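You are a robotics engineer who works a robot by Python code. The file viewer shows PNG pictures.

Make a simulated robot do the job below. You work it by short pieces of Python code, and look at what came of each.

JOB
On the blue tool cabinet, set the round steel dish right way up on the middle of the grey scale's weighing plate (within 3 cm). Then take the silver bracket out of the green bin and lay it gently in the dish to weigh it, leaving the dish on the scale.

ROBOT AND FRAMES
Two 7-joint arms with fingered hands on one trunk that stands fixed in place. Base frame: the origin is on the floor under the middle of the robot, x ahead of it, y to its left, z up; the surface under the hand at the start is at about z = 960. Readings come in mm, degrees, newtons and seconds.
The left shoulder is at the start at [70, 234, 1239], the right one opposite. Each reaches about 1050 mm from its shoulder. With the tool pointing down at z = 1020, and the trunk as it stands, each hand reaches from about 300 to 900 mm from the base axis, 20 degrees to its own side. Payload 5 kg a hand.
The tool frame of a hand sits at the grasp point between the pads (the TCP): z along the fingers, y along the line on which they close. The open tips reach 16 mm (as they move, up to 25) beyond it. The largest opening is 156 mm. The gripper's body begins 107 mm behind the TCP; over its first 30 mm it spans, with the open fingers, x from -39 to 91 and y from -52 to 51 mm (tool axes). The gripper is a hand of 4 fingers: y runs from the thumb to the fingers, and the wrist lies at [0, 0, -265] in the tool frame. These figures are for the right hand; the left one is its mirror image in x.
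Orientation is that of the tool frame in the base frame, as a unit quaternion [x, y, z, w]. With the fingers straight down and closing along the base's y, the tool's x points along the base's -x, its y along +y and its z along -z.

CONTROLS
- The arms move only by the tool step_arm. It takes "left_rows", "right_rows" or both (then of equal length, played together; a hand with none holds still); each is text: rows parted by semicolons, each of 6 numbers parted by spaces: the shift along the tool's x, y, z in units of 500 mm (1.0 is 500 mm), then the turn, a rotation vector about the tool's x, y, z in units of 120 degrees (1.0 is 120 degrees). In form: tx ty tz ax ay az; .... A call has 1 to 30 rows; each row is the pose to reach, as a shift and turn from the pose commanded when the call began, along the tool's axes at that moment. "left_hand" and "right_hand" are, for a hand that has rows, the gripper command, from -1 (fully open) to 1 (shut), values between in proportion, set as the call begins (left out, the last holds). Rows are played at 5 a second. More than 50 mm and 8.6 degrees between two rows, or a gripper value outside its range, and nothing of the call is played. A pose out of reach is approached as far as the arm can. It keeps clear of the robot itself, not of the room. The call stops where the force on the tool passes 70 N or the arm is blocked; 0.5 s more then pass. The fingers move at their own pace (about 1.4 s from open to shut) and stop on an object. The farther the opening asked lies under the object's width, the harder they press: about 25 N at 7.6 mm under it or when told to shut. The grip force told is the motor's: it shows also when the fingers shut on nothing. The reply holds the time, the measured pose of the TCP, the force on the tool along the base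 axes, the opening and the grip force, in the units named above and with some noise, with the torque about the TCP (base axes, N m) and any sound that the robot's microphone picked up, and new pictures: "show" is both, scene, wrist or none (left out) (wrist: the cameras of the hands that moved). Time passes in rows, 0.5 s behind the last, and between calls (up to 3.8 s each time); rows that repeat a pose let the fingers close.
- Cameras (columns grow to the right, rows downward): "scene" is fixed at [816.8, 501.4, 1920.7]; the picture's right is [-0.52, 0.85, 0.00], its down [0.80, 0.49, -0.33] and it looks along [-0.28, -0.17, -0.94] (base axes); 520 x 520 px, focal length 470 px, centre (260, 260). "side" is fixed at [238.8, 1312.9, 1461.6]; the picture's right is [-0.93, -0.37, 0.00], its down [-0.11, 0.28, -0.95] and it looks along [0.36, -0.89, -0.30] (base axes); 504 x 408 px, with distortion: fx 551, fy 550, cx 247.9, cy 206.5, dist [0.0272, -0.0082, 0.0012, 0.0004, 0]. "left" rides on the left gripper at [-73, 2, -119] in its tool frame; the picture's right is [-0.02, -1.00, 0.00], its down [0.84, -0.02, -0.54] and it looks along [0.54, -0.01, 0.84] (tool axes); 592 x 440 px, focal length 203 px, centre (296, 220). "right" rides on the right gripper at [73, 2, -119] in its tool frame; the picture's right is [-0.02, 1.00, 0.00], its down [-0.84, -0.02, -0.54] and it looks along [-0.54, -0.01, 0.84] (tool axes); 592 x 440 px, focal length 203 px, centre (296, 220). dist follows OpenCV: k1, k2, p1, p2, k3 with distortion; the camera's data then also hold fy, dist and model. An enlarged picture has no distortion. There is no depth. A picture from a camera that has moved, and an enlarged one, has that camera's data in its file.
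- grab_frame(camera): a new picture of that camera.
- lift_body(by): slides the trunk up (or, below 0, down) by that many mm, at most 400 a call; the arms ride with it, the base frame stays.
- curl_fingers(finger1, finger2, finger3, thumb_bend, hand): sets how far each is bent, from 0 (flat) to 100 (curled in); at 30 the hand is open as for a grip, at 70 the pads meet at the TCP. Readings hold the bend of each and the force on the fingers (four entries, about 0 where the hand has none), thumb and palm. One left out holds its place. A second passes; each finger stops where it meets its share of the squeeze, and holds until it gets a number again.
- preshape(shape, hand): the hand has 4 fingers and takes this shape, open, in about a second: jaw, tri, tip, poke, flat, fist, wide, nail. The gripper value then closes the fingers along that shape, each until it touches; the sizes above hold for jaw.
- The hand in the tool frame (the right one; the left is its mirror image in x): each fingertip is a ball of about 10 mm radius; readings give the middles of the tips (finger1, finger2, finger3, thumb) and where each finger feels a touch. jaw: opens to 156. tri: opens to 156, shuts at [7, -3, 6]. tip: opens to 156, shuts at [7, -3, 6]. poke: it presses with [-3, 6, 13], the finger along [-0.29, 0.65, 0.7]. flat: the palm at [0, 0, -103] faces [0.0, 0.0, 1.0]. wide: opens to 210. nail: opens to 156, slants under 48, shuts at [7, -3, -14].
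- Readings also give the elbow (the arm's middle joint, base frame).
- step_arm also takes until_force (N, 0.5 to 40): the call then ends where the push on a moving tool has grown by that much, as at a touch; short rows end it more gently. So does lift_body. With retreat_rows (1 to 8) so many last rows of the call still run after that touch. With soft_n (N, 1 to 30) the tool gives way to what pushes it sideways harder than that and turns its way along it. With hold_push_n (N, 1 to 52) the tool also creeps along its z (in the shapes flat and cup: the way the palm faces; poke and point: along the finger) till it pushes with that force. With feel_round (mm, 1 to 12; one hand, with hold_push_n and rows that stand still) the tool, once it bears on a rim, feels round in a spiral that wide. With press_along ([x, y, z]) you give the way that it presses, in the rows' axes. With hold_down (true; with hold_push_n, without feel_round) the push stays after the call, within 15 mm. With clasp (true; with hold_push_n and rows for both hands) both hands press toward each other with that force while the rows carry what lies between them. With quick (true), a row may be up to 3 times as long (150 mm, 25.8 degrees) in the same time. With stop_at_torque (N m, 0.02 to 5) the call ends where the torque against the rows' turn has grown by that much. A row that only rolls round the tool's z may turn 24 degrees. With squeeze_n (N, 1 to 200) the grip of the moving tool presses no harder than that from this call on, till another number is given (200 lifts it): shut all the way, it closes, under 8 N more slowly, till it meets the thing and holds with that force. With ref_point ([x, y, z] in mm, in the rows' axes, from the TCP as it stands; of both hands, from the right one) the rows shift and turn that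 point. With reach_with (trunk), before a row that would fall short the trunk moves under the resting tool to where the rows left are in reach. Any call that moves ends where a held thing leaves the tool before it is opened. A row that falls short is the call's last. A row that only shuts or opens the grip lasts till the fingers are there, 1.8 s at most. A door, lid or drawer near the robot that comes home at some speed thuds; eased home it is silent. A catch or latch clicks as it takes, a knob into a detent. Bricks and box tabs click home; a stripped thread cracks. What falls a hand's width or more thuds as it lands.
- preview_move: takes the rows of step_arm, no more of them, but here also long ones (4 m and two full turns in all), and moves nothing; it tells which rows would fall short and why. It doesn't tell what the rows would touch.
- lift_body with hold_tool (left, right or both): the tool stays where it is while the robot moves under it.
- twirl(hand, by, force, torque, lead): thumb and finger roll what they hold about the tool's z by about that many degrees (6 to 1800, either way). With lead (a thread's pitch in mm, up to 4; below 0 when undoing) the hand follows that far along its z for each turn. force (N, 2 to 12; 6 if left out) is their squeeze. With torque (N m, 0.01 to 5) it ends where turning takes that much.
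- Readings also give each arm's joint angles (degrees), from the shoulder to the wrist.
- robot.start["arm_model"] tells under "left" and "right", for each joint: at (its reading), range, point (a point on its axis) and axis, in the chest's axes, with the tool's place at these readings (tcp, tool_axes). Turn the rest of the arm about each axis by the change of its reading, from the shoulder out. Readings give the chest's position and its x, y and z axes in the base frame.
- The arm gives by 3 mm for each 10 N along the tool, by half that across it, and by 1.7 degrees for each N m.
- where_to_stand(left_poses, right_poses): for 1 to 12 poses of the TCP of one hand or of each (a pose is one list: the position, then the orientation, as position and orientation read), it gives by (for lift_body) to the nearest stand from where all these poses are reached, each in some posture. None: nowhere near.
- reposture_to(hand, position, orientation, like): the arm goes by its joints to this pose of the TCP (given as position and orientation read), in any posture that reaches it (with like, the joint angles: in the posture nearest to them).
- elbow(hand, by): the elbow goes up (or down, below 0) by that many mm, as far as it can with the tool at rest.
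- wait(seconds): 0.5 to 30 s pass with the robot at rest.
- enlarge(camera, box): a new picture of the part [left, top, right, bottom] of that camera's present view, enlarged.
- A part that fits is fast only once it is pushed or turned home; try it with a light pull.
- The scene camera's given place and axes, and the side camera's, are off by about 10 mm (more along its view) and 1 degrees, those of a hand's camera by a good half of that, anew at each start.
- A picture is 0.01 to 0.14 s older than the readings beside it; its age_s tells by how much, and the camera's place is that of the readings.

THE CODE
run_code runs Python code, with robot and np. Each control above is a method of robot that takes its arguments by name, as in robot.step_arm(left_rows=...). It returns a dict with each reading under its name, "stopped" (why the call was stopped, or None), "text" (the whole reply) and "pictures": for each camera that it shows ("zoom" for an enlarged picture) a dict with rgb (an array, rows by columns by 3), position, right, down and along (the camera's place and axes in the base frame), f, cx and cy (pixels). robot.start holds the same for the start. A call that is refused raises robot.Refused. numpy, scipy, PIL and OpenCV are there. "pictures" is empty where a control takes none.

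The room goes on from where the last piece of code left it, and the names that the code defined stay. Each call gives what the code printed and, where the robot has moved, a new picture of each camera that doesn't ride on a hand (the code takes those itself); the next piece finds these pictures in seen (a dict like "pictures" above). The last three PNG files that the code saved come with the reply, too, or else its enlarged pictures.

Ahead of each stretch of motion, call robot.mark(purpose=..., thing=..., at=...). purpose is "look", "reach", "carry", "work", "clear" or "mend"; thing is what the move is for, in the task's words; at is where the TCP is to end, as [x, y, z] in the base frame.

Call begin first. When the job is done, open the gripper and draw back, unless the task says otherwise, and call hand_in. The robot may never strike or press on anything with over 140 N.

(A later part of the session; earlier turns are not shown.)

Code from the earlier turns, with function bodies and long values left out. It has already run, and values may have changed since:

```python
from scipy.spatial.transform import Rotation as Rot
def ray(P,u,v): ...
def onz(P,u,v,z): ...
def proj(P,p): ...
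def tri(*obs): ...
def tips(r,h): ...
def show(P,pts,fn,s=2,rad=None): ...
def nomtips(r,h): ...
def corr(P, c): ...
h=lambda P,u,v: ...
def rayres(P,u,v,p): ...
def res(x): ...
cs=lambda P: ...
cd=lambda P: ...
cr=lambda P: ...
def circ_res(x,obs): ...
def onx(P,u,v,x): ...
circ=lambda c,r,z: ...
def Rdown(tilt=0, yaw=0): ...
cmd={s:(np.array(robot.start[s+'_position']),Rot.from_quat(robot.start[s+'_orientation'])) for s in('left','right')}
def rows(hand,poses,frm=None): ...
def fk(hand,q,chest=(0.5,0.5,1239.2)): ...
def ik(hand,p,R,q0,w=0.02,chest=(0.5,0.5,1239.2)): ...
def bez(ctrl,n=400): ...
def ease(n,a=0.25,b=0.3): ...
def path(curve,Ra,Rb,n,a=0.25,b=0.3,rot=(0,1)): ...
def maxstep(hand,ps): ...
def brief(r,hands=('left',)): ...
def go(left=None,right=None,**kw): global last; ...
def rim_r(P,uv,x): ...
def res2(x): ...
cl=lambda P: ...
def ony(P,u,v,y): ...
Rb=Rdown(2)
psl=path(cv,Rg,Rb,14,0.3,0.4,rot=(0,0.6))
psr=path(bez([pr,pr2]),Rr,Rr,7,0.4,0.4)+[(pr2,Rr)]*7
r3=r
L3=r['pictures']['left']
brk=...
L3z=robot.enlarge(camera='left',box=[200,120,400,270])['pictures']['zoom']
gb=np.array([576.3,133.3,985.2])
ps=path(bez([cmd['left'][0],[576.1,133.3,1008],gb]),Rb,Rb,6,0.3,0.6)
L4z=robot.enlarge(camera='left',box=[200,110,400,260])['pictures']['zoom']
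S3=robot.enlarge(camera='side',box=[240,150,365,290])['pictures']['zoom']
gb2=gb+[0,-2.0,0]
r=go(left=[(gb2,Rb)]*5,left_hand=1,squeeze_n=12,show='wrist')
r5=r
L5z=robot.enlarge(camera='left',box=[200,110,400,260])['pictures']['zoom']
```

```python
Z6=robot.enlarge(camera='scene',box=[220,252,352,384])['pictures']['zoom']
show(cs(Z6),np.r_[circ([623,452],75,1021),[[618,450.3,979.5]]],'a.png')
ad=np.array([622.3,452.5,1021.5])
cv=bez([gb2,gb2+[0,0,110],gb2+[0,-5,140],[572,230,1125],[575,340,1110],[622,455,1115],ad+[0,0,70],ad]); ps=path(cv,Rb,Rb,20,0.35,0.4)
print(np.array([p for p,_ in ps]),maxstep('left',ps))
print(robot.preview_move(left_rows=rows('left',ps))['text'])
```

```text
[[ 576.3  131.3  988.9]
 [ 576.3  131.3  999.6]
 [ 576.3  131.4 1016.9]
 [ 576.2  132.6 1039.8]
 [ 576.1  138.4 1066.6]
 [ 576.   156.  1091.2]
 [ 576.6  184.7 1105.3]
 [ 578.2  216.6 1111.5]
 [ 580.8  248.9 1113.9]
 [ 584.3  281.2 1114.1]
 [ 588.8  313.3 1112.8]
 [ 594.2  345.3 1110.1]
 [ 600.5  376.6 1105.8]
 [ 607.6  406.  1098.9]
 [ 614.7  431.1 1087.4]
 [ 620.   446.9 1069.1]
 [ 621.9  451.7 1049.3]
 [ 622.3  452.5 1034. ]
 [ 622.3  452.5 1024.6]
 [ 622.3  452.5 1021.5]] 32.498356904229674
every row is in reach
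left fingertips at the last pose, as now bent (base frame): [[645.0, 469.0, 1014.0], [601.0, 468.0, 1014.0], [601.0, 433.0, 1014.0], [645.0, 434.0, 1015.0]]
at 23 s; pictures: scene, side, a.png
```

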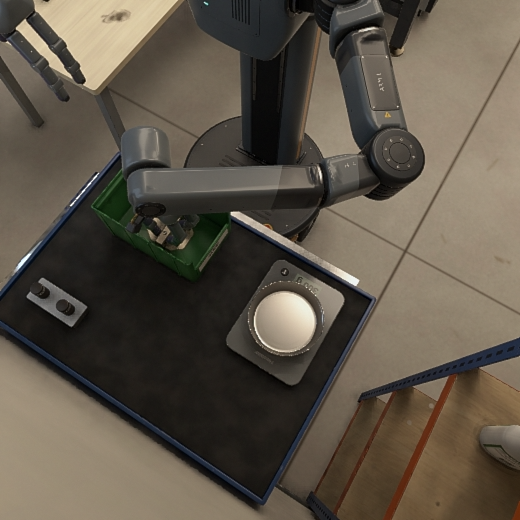

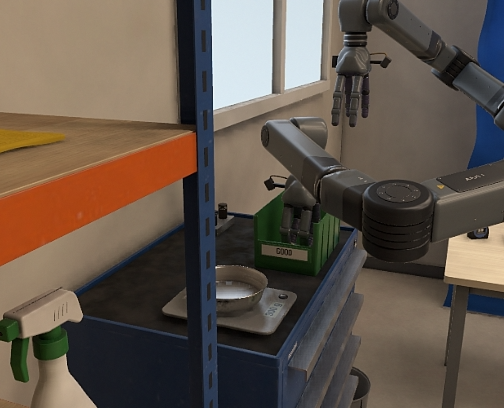

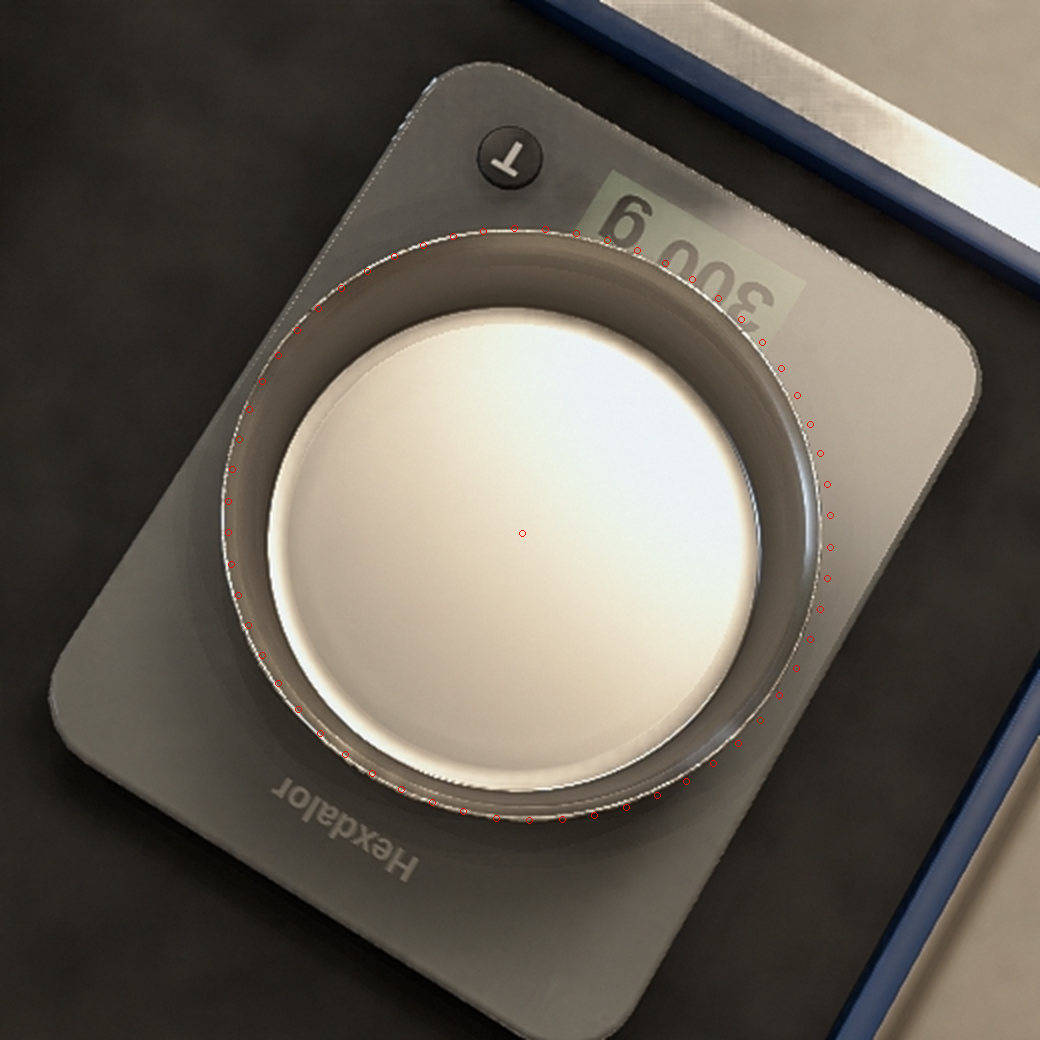

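```python
ad=np.array([623,451.8,1021.5])
cv=bez([gb2,gb2+[0,0,110],gb2+[0,-5,140],[572,230,1125],[575,340,1110],[623,454,1115],ad+[0,0,70],ad]); ps=path(cv,Rb,Rb,20,0.35,0.4)
robot.mark(purpose='carry',thing='silver bracket',at=[624,451,1011])
r=go(left=ps,show='wrist'); brief(r); print([l for l in r['text'].split('\n') if 'sound' in l or 'touch' in l]); r6=r
dp=np.array(r['left_position'])-r5['left_position']
show(cl(r['pictures']['left']),np.r_[brk+dp,circ([624,451],75,1021)],'a.png')
S1=robot.enlarge(camera='side',box=[180,240,310,345])['pictures']['zoom']; show(cd(S1),brk+dp,'c.png')
```

```text
stopped: stopped in row 6 (left hand): the held thing left the tool; the commanded pose is now the measured one clock 24.2
  left position [577.7, 134.2, 1054.3]
  left orientation [-0.002, 1.0, -0.001, 0.019]
  left contact_force [0.3, -0.9, 0.4]
  left ft_torque [0.02, 0.03, -0.02]
  left finger_gap 0.0
  left grip_force 0.0
  left finger forces [0.1, 0.0, 0.0, 0.0, 0.0, 0.0]
  left fingertips [[-22.6, 9.0, 7.0], [22.0, 9.5, 6.5], [22.0, -10.7, 6.9], [-21.9, -10.4, 6.4]]
  left joint angles [80.6, 46.8, -67.8, 98.5, -96.0, 104.5, -40.3]
  left elbow [335.4, 470.7, 1206.8]
[]
at 24 s; pictures: scene, side, a.png, c.png
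```

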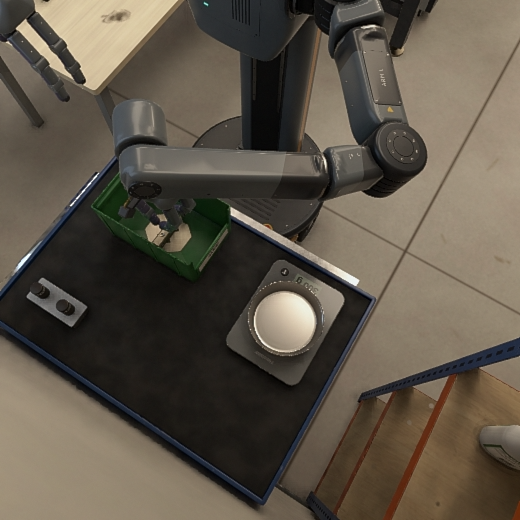

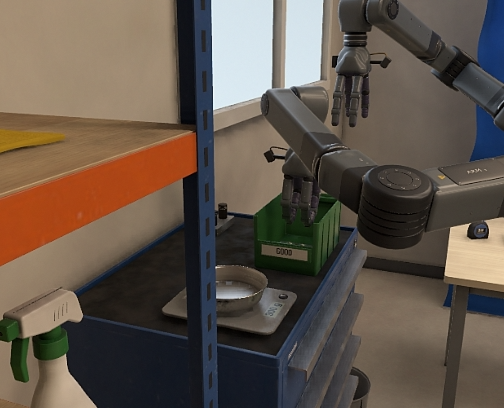

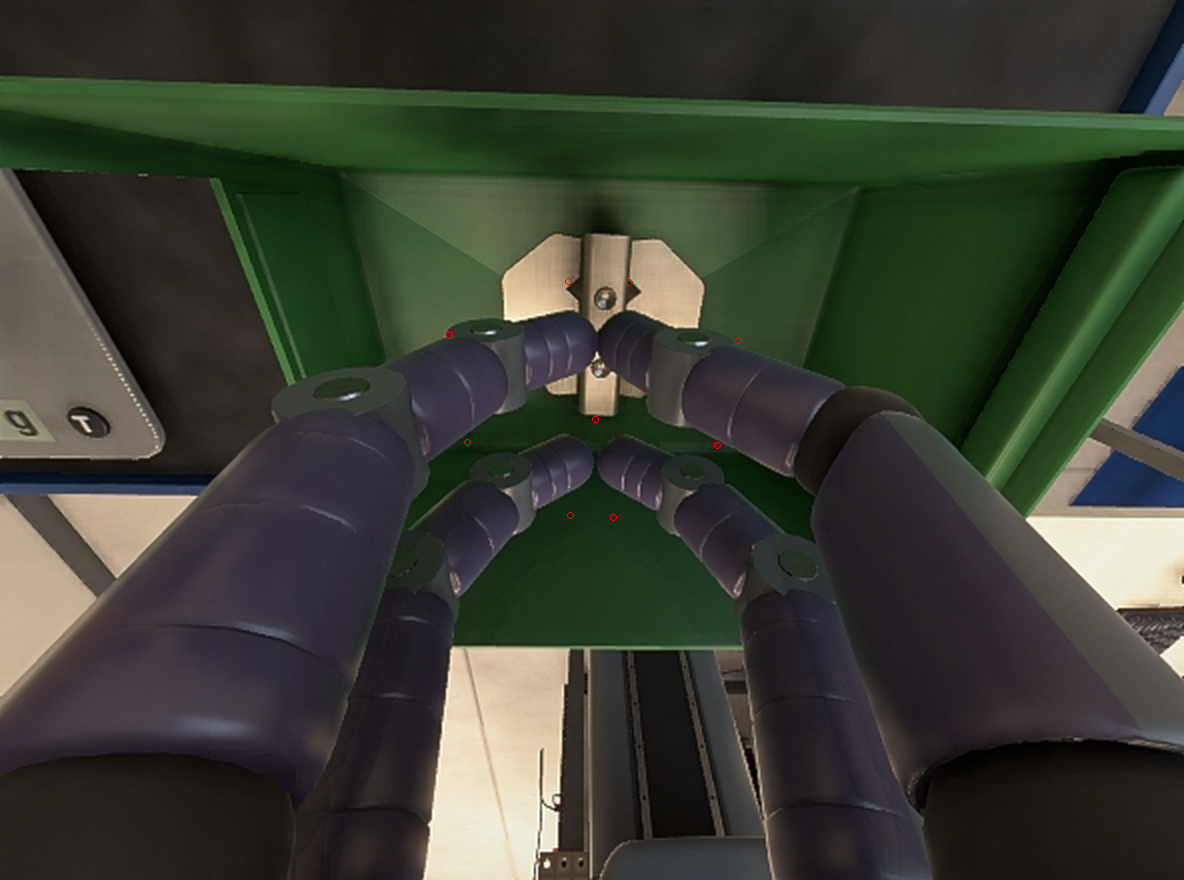

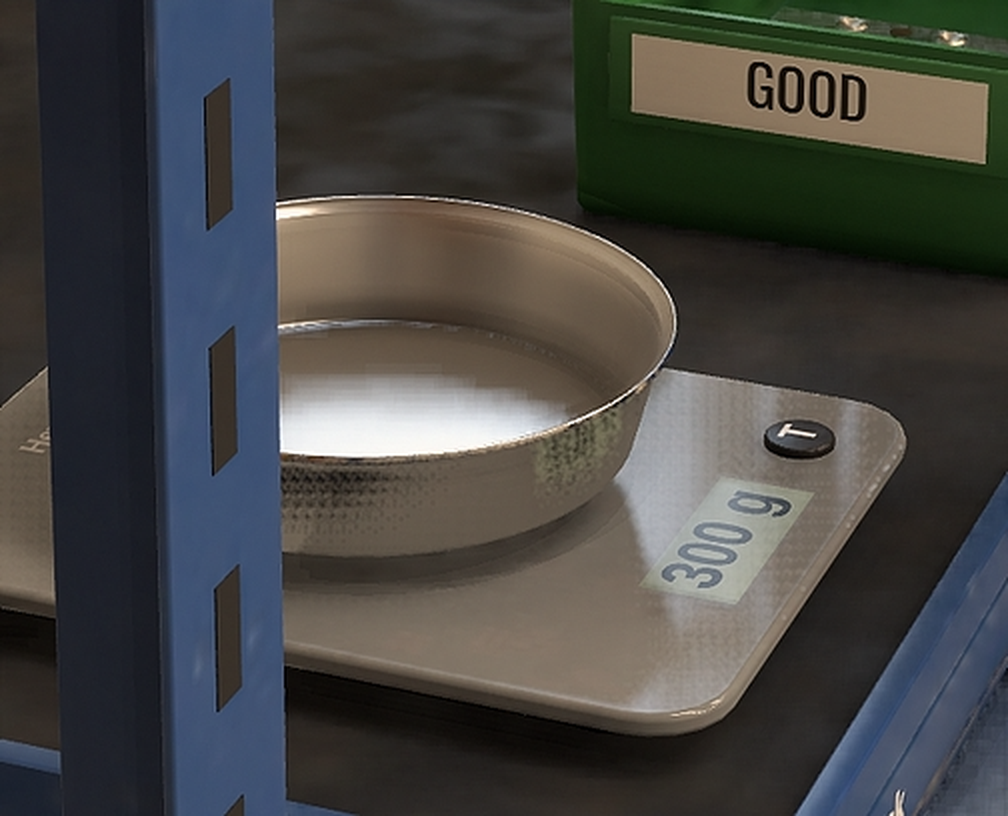

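```python
print(r6['text'])
R7=robot.grab_frame(camera='right')['pictures']['right']
u,v=proj(cr(R7),[577.5,130,975]); print(u,v)
R7z=robot.enlarge(camera='right',box=[int(u-45),int(v-34),int(u+45),int(v+34)])['pictures']['zoom']; show(cr(R7z),brk,'a.png')
L7z=robot.enlarge(camera='left',box=[235,105,370,215])['pictures']['zoom']; show(cl(L7z),brk,'b.png')
Z7=robot.enlarge(camera='scene',box=[130,190,210,270])['pictures']['zoom']; show(cs(Z7),brk,'c.png')
```

```text
clock: 24.2
left_position: [577.7, 134.2, 1054.3]
left_orientation: [-0.002, 1.0, -0.001, 0.019]
left_contact_force: [0.3, -0.9, 0.4]
left_ft_torque: [0.02, 0.03, -0.02]
left_finger_gap: 0.0
left_grip_force: 0.0
left_shape: jaw
left_bend: [70.0, 70.0, 69.0, 70.0]
left_finger forces: [0.1, 0.0, 0.0, 0.0, 0.0, 0.0]
left_fingertips: [[-22.6, 9.0, 7.0], [22.0, 9.5, 6.5], [22.0, -10.7, 6.9], [-21.9, -10.4, 6.4]]
left_joint angles: [80.6, 46.8, -67.8, 98.5, -96.0, 104.5, -40.3]
left_elbow: [335.4, 470.7, 1206.8]
right_position: [526.1, -150.6, 1258.5]
right_orientation: [0.0, 1.0, 0.0, 0.0]
right_contact_force: [-0.2, 0.2, 0.5]
right_ft_torque: [0.01, 0.03, -0.01]
right_finger_gap: 155.9
right_grip_force: 0.2
right_shape: jaw
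right_bend: [30.0, 30.0, 30.0, 30.0]
right_finger forces: [0.0, 0.0, 0.0, 0.1, 0.1, 0.0]
right_fingertips: [[21.6, 86.7, 5.9], [-21.4, 86.8, 6.1], [-21.8, -87.1, 5.8], [21.9, -86.6, 6.5]]
right_joint angles: [120.4, 49.2, -83.8, 110.6, 120.3, -109.1, -22.3]
right_elbow: [287.3, -478.1, 1369.8]
left joints allow a turn about the tool's z of: [130.0, -210.0]
trunk travel left (down, up): [-625.0, 315.0]
chest position: [1.9, -0.2, 1237.5]
chest axes: [[1.0, 0.0, -0.0013], [0.0, 1.0, 0.0003], [0.0013, -0.0003, 1.0]]
stopped in row 6 (left hand): the held thing left the tool; the commanded pose is now the measured one
437.63071726441115 156.20410872361998
at 24 s; pictures: a.png, b.png, c.png
```

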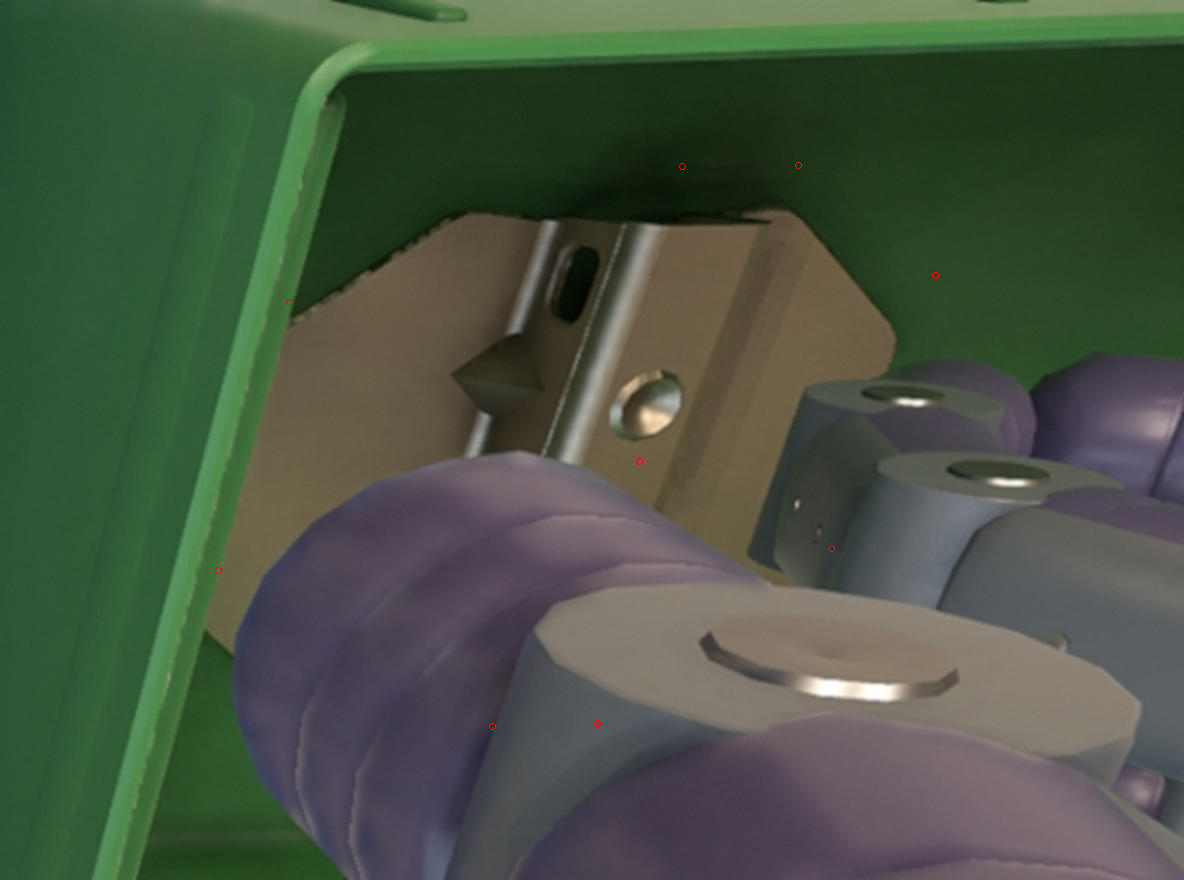

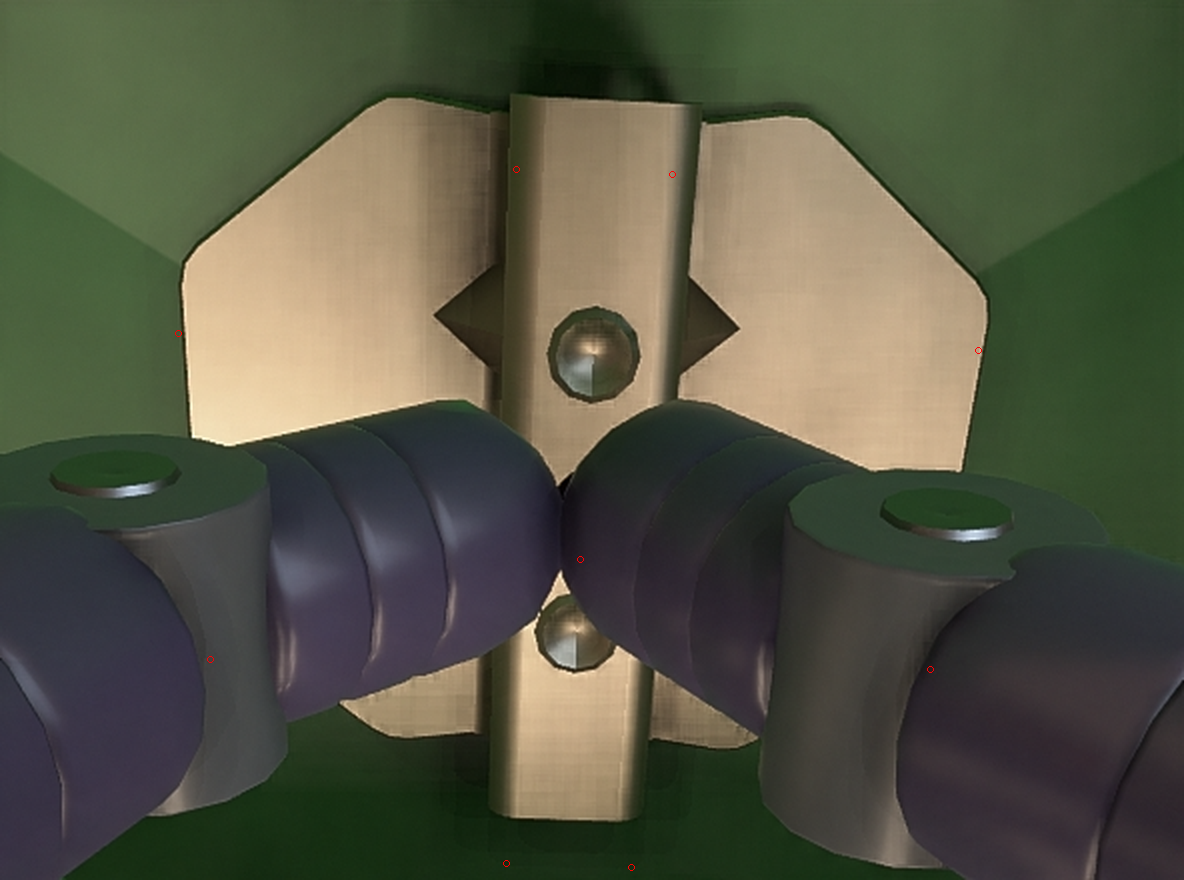

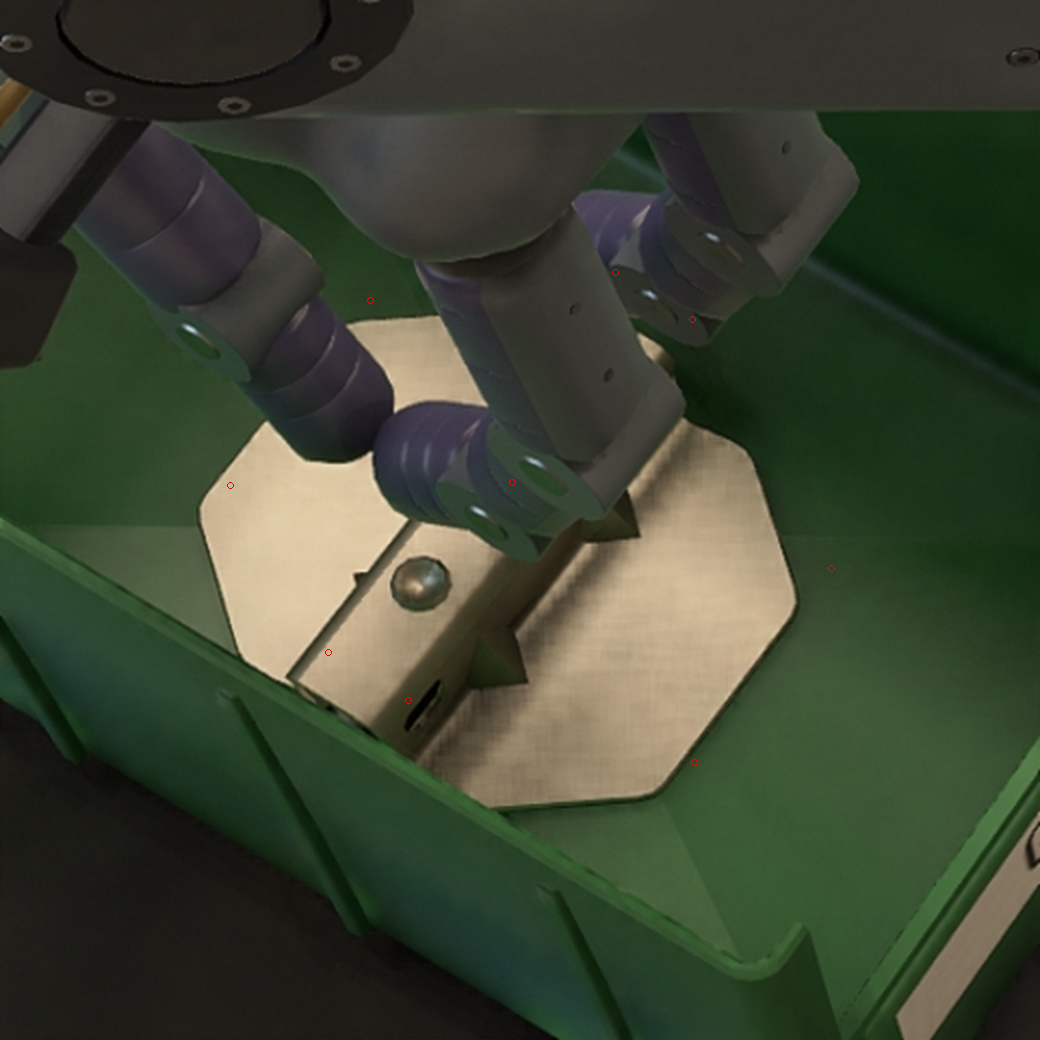

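```python
Lq=cl(L7z)
rv1=onz(Lq,594/2,354/2,986); rv2=onz(Lq,575/2,633/2,986); print('rivets L',rv1,rv2,(rv1+rv2)/2,np.degrees(np.arctan2(*(rv1-rv2)[1::-1])))
print('rivet1 tri',tri((Lq,594/2,354/2),(cs(Z7),420/2,583/2)),'scene only',onz(cs(Z7),420/2,583/2,986))
print('rivet2 tri',tri((Lq,575/2,633/2),(cr(R7z),646/2,405/2)))
for uv in [(510,94),(702,103),(490,805),(643,808)]: print('ridge',onz(Lq,uv[0]/2,uv[1]/2,983))
for uv in [(435,315),(739,328),(184,262),(988,298)]: print('flange',onz(Lq,uv[0]/2,uv[1]/2,966.4))
Rq=cr(R7z); rvr=onz(Rq,646/2,405/2,986); print('rivet R',rvr)
for n,uv in [('wall base end',(560,221)),('wall top end',(622,224)),('gusset apex',(543,385)),('gusset side',(519,334)),('gusset side',(496,419)),('slot a',(585,246)),('slot b',(568,324)),('slot top',(594,283)),('slot low',(553,285))]:
    print(n,ony(Rq,uv[0]/2,uv[1]/2,rvr[1]-9.9)-[rvr[0]+16,rvr[1],966.4])
print('gusset tip',onz(Rq,452/2,377/2,966.4)-[rvr[0]+16,rvr[1],966.4])
```

```text
rivets L [600.8 129.5 986. ] [568.9 130.4 986. ] [584.8 129.9 986. ] -1.5912975835315086
rivet1 tri (array([601.7, 129.6, 989.9]), array([0.1, 0.1])) scene only [600.9 128.1 986. ]
rivet2 tri (array([568.9, 129.6, 983.9]), array([1., 1.]))
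ridge [625.6 139.  983. ]
ridge [625.3 119.3 983. ]
ridge [544.3 140.3 983. ]
ridge [544.4 120.7 983. ]
flange [600.8 147.7 966.4]
flange [600.2 111.4 966.4]
flange [606.  176.9 966.4]
flange [604.4  82.2 966.4]
rivet R [568.9 127.3 986. ]
wall base end [-38.3  -9.9   2.1]
wall top end [-40.6  -9.9  16. ]
gusset apex [-16.8  -9.9  10.3]
gusset side [-21.9  -9.9   0.9]
gusset side [-9.6 -9.9  1.9]
slot a [-36.3  -9.9   9.5]
slot b [-25.8  -9.9  11.4]
slot top [-32.2  -9.9  14.2]
slot low [-30.   -9.9   5.2]
gusset tip [-15.6 -17.4   0. ]
at 24 s; pictures: none, as the robot has not moved
```

```python
robot.mark(purpose='mend',thing='silver bracket',at=[578,132,985])
r=robot.preshape(shape='tip',hand='left'); print(r['text']); r8=r
L8=robot.grab_frame(camera='left')['pictures']['left']; show(cl(L8),tips(r,'left'),'a.png',rad=10)
S3=robot.enlarge(camera='side',box=[240,150,365,290])['pictures']['zoom']; show(cd(S3),tips(r,'left'),'c.png',rad=10)
```

```text
clock: 25.1
left_position: [576.2, 134.9, 1053.8]
left_orientation: [-0.002, 1.0, 0.0, 0.019]
left_contact_force: [0.4, -0.6, 1.0]
left_ft_torque: [0.03, -0.01, -0.01]
left_finger_gap: 146.2
left_grip_force: 0.1
left_shape: tip
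left_bend: [31.0, 33.0, 31.0, 32.0]
left_finger forces: [0.1, 0.0, 0.1, 0.1, 0.0, 0.0]
left_fingertips: [[-21.6, 85.8, 6.5], [22.2, 81.9, 9.2], [22.0, -85.1, 6.8], [-22.3, -84.3, 8.1]]
left_joint angles: [80.5, 46.8, -67.8, 98.6, -96.1, 104.5, -40.3]
left_elbow: [335.4, 470.7, 1206.8]
right_position: [525.1, -150.8, 1257.2]
right_orientation: [0.0, 1.0, 0.0, 0.0]
right_contact_force: [-0.6, -0.3, 0.6]
right_ft_torque: [-0.01, 0.0, -0.03]
right_finger_gap: 155.9
right_grip_force: 0.2
right_shape: jaw
right_bend: [30.0, 30.0, 30.0, 30.0]
right_finger forces: [0.0, 0.0, 0.0, 0.0, 0.1, 0.1]
right_fingertips: [[21.6, 86.7, 5.9], [-21.4, 86.8, 6.1], [-21.8, -87.1, 5.8], [21.9, -86.6, 6.5]]
right_joint angles: [120.4, 49.2, -83.8, 110.7, 120.3, -109.1, -22.3]
right_elbow: [287.0, -479.8, 1367.6]
trunk travel left (down, up): [-625.0, 315.0]
chest position: [0.3, 0.5, 1237.4]
chest axes: [[1.0, 0.0, 0.0], [0.0, 1.0, -0.0001], [0.0, 0.0001, 1.0]]
at 25 s; pictures: scene, side, a.png, c.png
```

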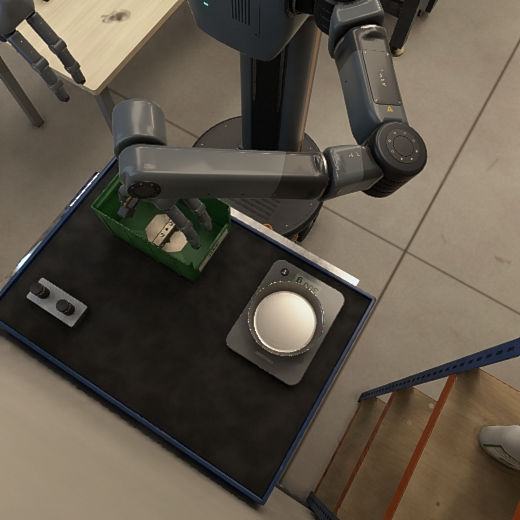

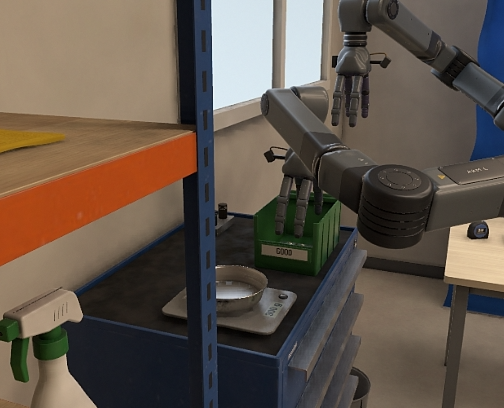

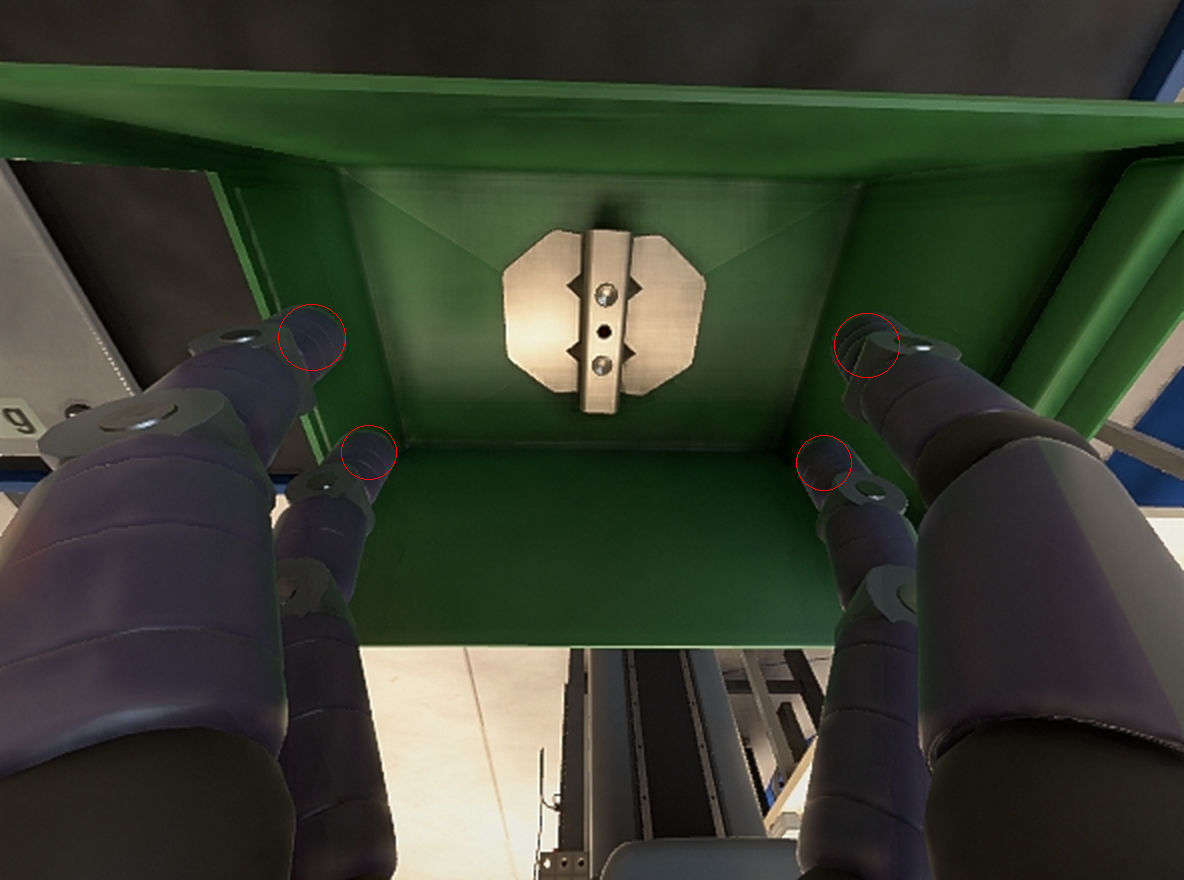

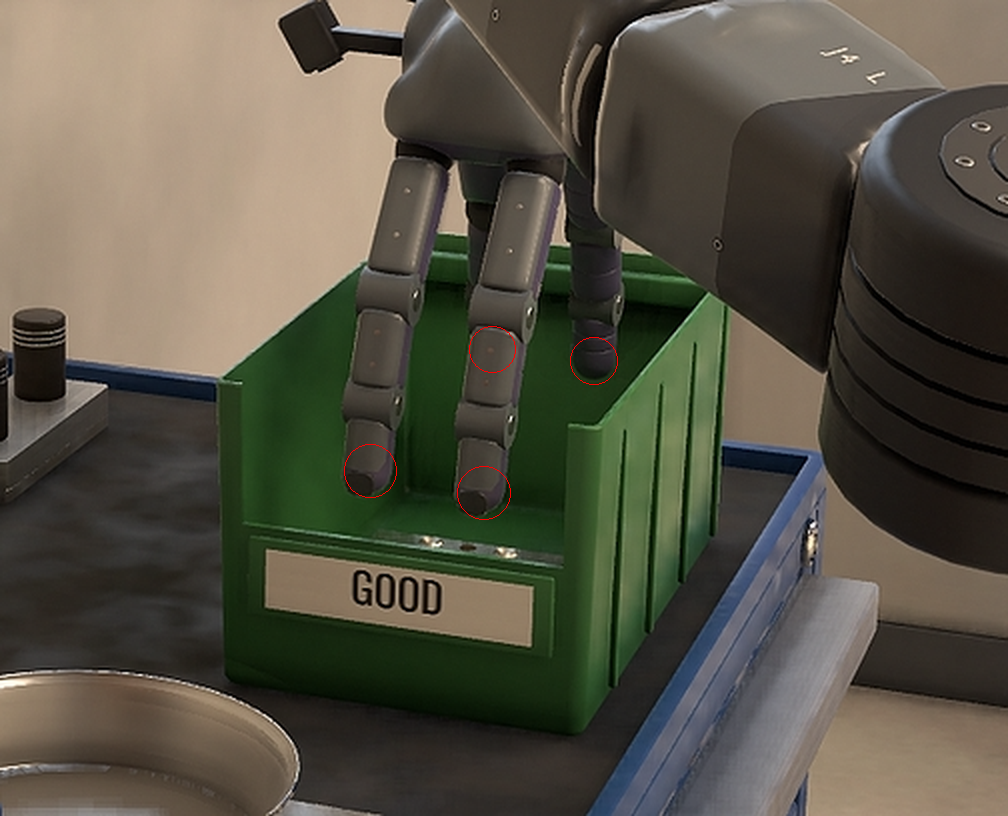

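```python
cmd['left']=(np.array([577.0,134.5,1054.2]),Rot.from_quat([-0.002,1.0,-0.001,0.019]))
Rc=Rdown(0,-1.5)
pc=np.array([572,130.5,1016])
ps=path(bez([cmd['left'][0],pc]),cmd['left'][1],Rc,6,0.4,0.4)
r=go(left=ps,left_hand=0.5,squeeze_n=8,show='wrist'); brief(r); print(r['left_bend']); r9=r
show(cl(r['pictures']['left']),tips(r,'left'),'a.png',rad=10)
S3=robot.enlarge(camera='side',box=[240,150,365,290])['pictures']['zoom']; show(cd(S3),tips(r,'left'),'c.png',rad=10)
```

```text
stopped: None clock 27.1
  left position [572.8, 131.6, 1016.3]
  left orientation [0.011, 1.0, -0.001, 0.003]
  left contact_force [0.5, 0.9, -0.6]
  left ft_torque [0.02, 0.01, -0.01]
  left finger_gap 55.5
  left grip_force 0.0
  left finger forces [0.1, 0.0, 0.1, 0.0, 0.0, 0.0]
  left fingertips [[-22.2, 32.2, 6.1], [22.3, 31.8, 5.9], [22.1, -31.8, 5.4], [-22.0, -42.9, 7.3]]
  left joint angles [77.6, 46.8, -69.4, 98.6, -97.0, 102.2, -41.9]
  left elbow [330.3, 469.4, 1194.7]
[59.0, 58.0, 59.0, 53.0]
at 27 s; pictures: scene, side, a.png, c.png
```

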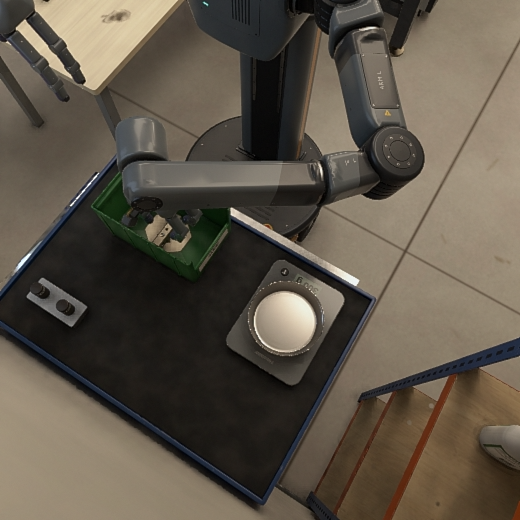

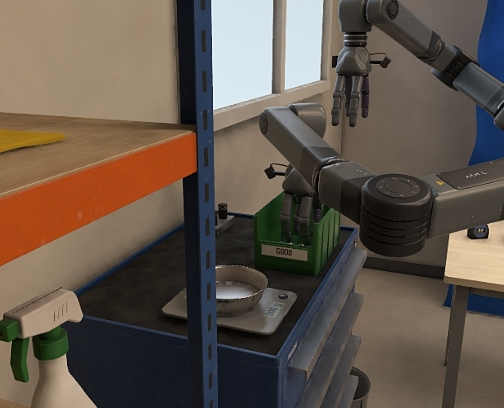

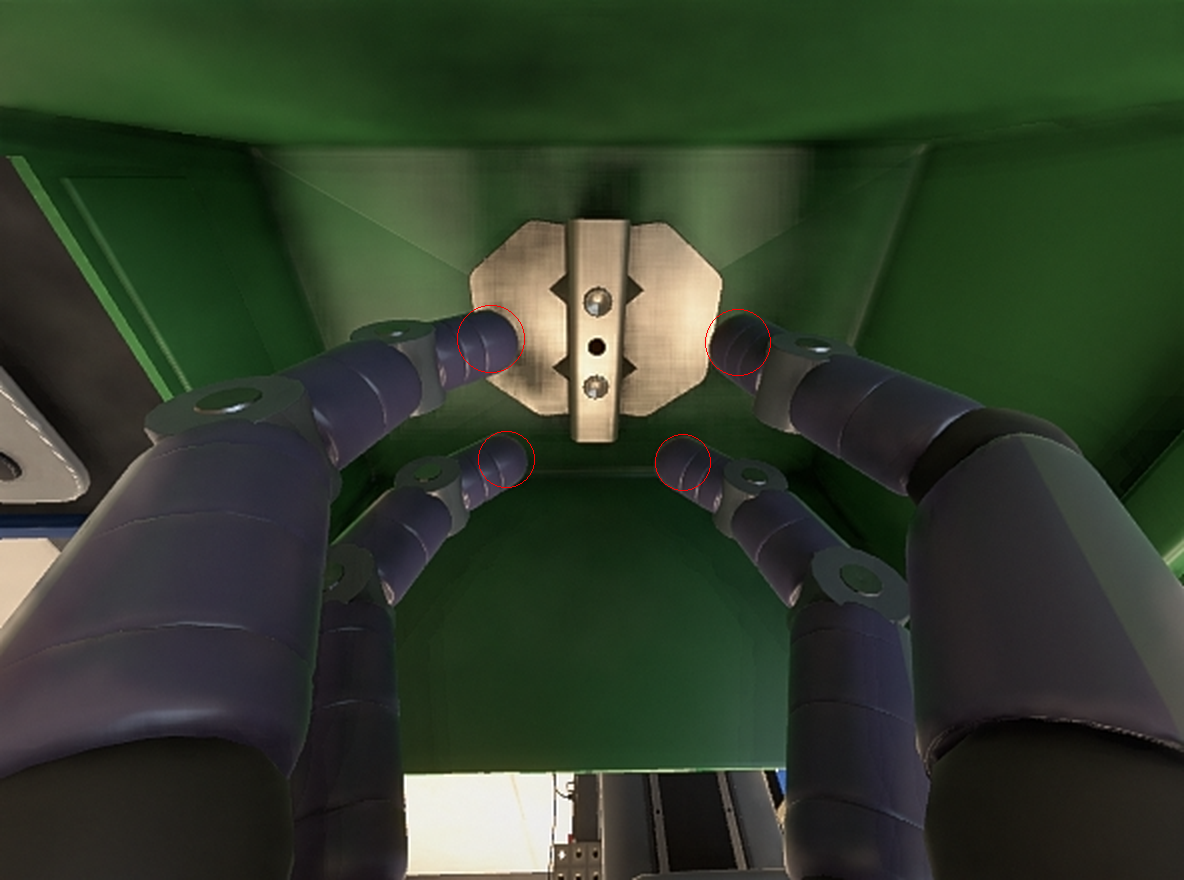

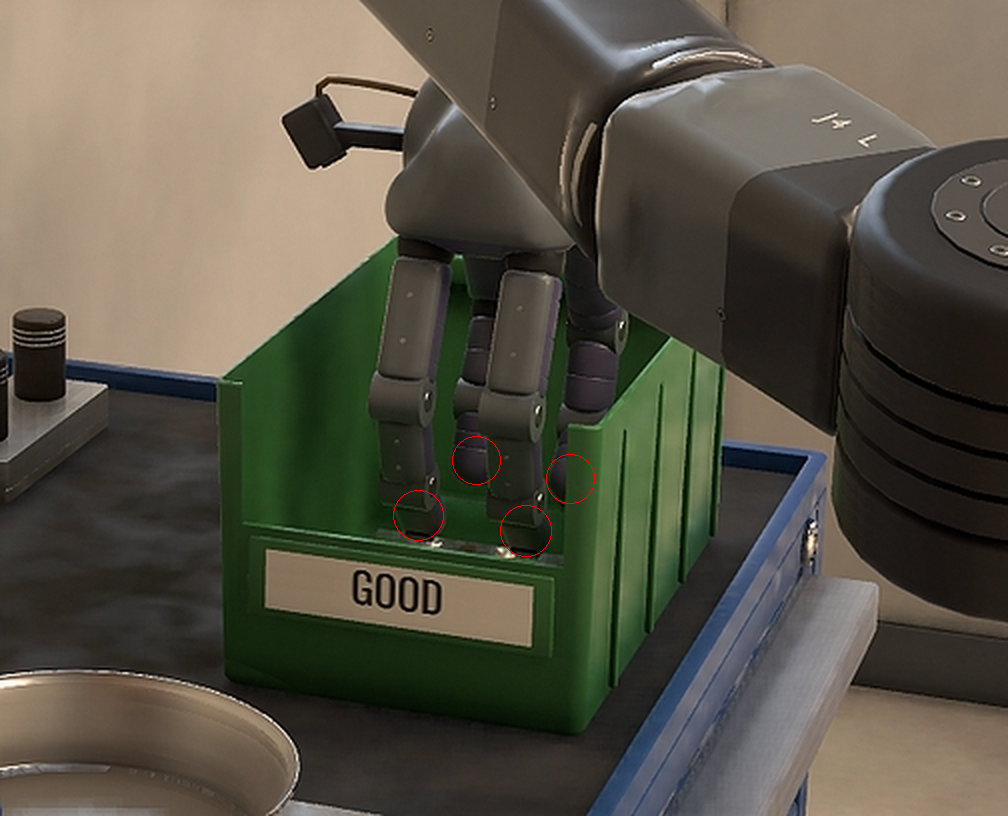

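```python
L9z=robot.enlarge(camera='left',box=[220,100,380,230])['pictures']['zoom']
bc=np.array([584.8,129.9]); Rz=Rot.from_euler('z',-1.5,degrees=True)
def B(x,y,z): return np.r_[bc,0]+Rz.apply([x,y,0])+[0,0,z]
pts=[B(0,0,985.5),B(16,0,986),B(-16,0,986),B(16,18.2,966.4),B(16,-18.2,966.4),B(-16,18.2,966.4),B(-16,-18.2,966.4),B(41,0,985),B(-41,0,985)]
show(cl(L9z),pts,'a.png'); print(proj(cl(L9z),pts)*2); print(L9z['position'],r9['pictures']['left']['position'])
```

```text
[[591.9 490.1]
 [597.4 339.7]
 [587.2 627. ]
 [432.8 293.4]
 [751.9 300.9]
 [439.8 558.5]
 [727.4 564.1]
 [607.   60.3]
 [580.4 806.9]]
[ 644.4  131.9 1136.8] [ 644.7  131.8 1136.6]
at 27 s; pictures: a.png
```

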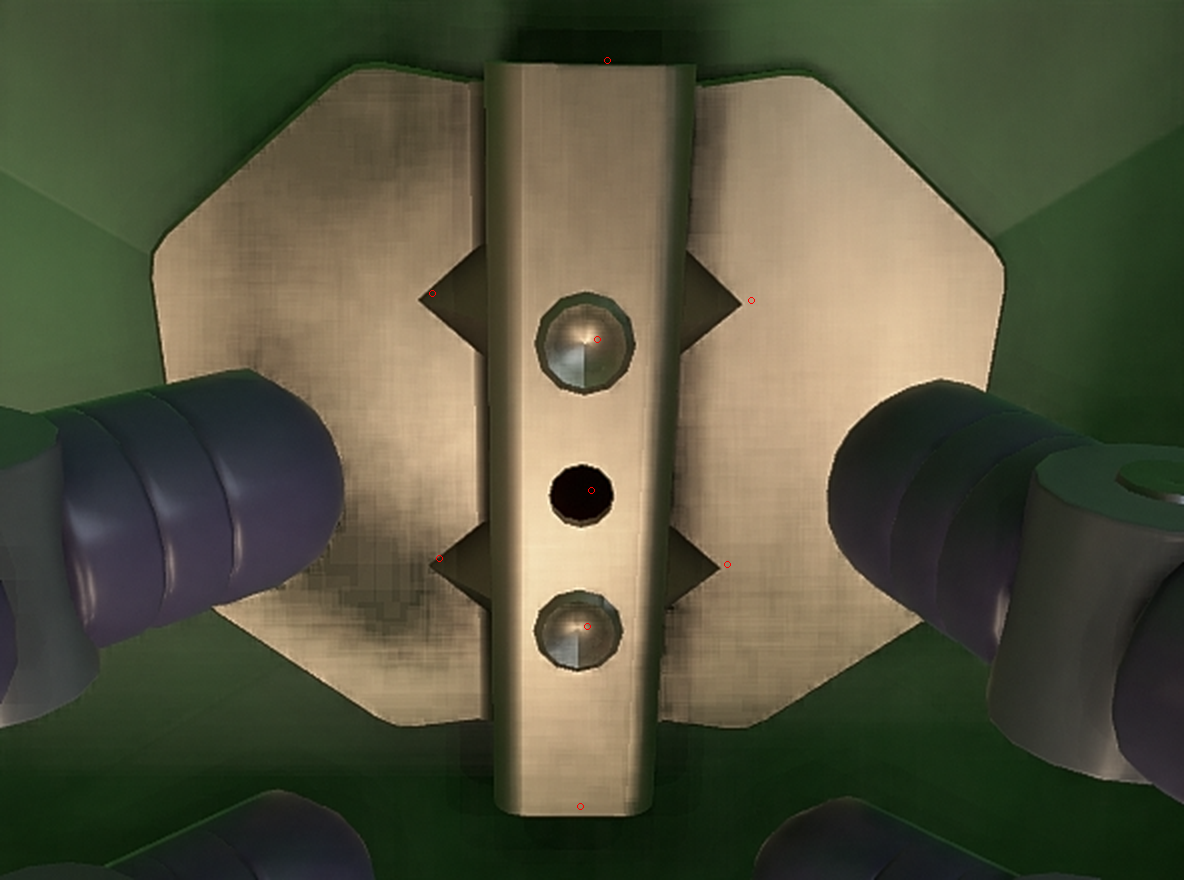

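```python
bc=np.array([584.3,131.0]); Rz=Rot.from_euler('z',-1.0,degrees=True)
gc=np.array([567.2,130.4,984.4])
ps=path(bez([cmd['left'][0],[567.2,130.4,1002],gc]),Rc,Rc,6,0.3,0.6)
robot.mark(purpose='mend',thing='silver bracket',at=[568,131,984.5])
r=go(left=ps,show='wrist'); brief(r); print(r.get('left_touch')); r10=r
pts=[B(0,0,985.5),B(16,0,986),B(-16,0,986),B(16,18.2,966.4),B(16,-18.2,966.4),B(-16,18.2,966.4),B(-16,-18.2,966.4),B(41,0,985),B(-41,0,985)]
L10z=robot.enlarge(camera='left',box=[200,110,400,260])['pictures']['zoom']; show(cl(L10z),pts,'b.png')
print(Rz.inv().apply(tips(r,'left')-np.r_[bc,966.4]))
```

```text
stopped: None clock 28.9
  left position [567.5, 129.5, 984.1]
  left orientation [0.011, 1.0, -0.001, 0.003]
  left contact_force [-0.3, -0.4, 0.6]
  left ft_torque [-0.01, -0.04, -0.03]
  left finger_gap 38.5
  left grip_force 0.1
  left finger forces [0.0, 0.0, 0.1, 0.0, 0.0, 0.0]
  left fingertips [[-21.6, 28.7, 5.6], [21.8, 29.1, 5.5], [22.2, -29.2, 5.8], [-21.5, -29.5, 6.0]]
  left joint angles [75.2, 47.6, -70.5, 99.8, -98.6, 99.5, -41.7]
  left elbow [323.1, 473.5, 1181.7]
None
[[  5.   26.8  12.2]
 [-38.4  27.4  12. ]
 [-39.1 -30.9  11.8]
 [  4.6 -31.4  11.9]]
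at 29 s; pictures: scene, side, b.png
```

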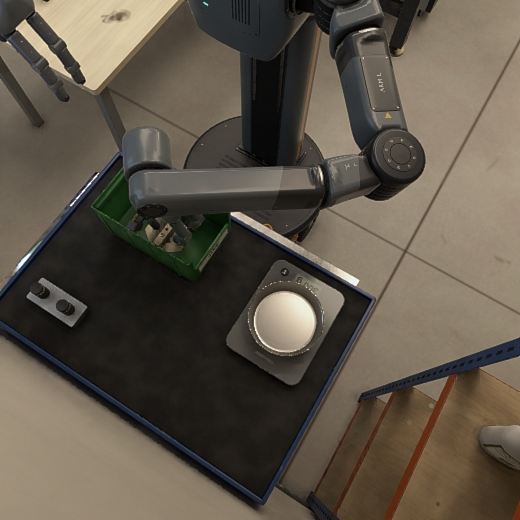

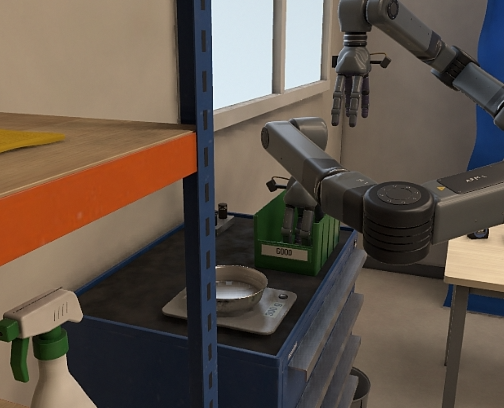

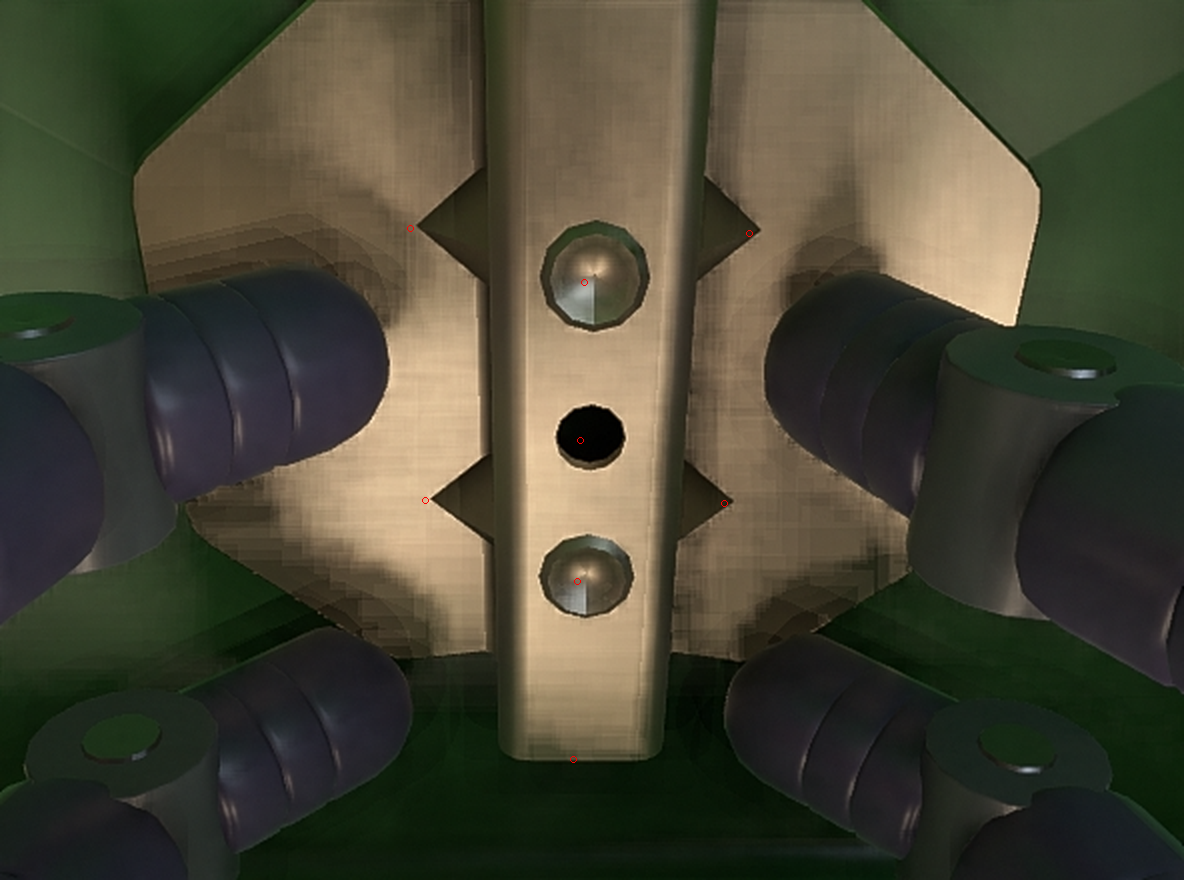

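```python
gc2=gc+[0.8,-0.8,-0.3]
r=go(left=[(gc2,Rc)]*6,left_hand=1,squeeze_n=8,show='wrist'); brief(r); print(r.get('left_touch'),r.get('left_mean force')); r11=r
L11z=robot.enlarge(camera='left',box=[200,110,400,260])['pictures']['zoom']; show(cl(L11z),pts,'b.png')
```

```text
stopped: None clock 30.6
  left position [567.8, 129.5, 983.3]
  left orientation [0.011, 1.0, -0.001, 0.003]
  left contact_force [0.2, 0.1, -0.1]
  left ft_torque [-0.04, -0.02, 0.01]
  left finger_gap 16.8
  left grip_force 7.8
  left finger forces [6.8, 6.7, 6.4, 0.0, 7.2, 0.0]
  left fingertips [[-21.8, 16.7, 5.8], [21.4, 17.5, 6.4], [22.0, -16.3, 5.6], [-21.9, -16.9, 6.4]]
  left joint angles [75.1, 47.6, -70.6, 99.8, -98.7, 99.4, -41.7]
  left elbow [323.1, 473.5, 1181.7]
[[-21.4, 10.2, 6.2], [21.9, 10.2, 6.4], [23.1, -10.0, 6.0], [-23.0, -10.3, 5.8]] [-0.02, -0.01, -0.07]
at 31 s; pictures: scene, side, b.png
```

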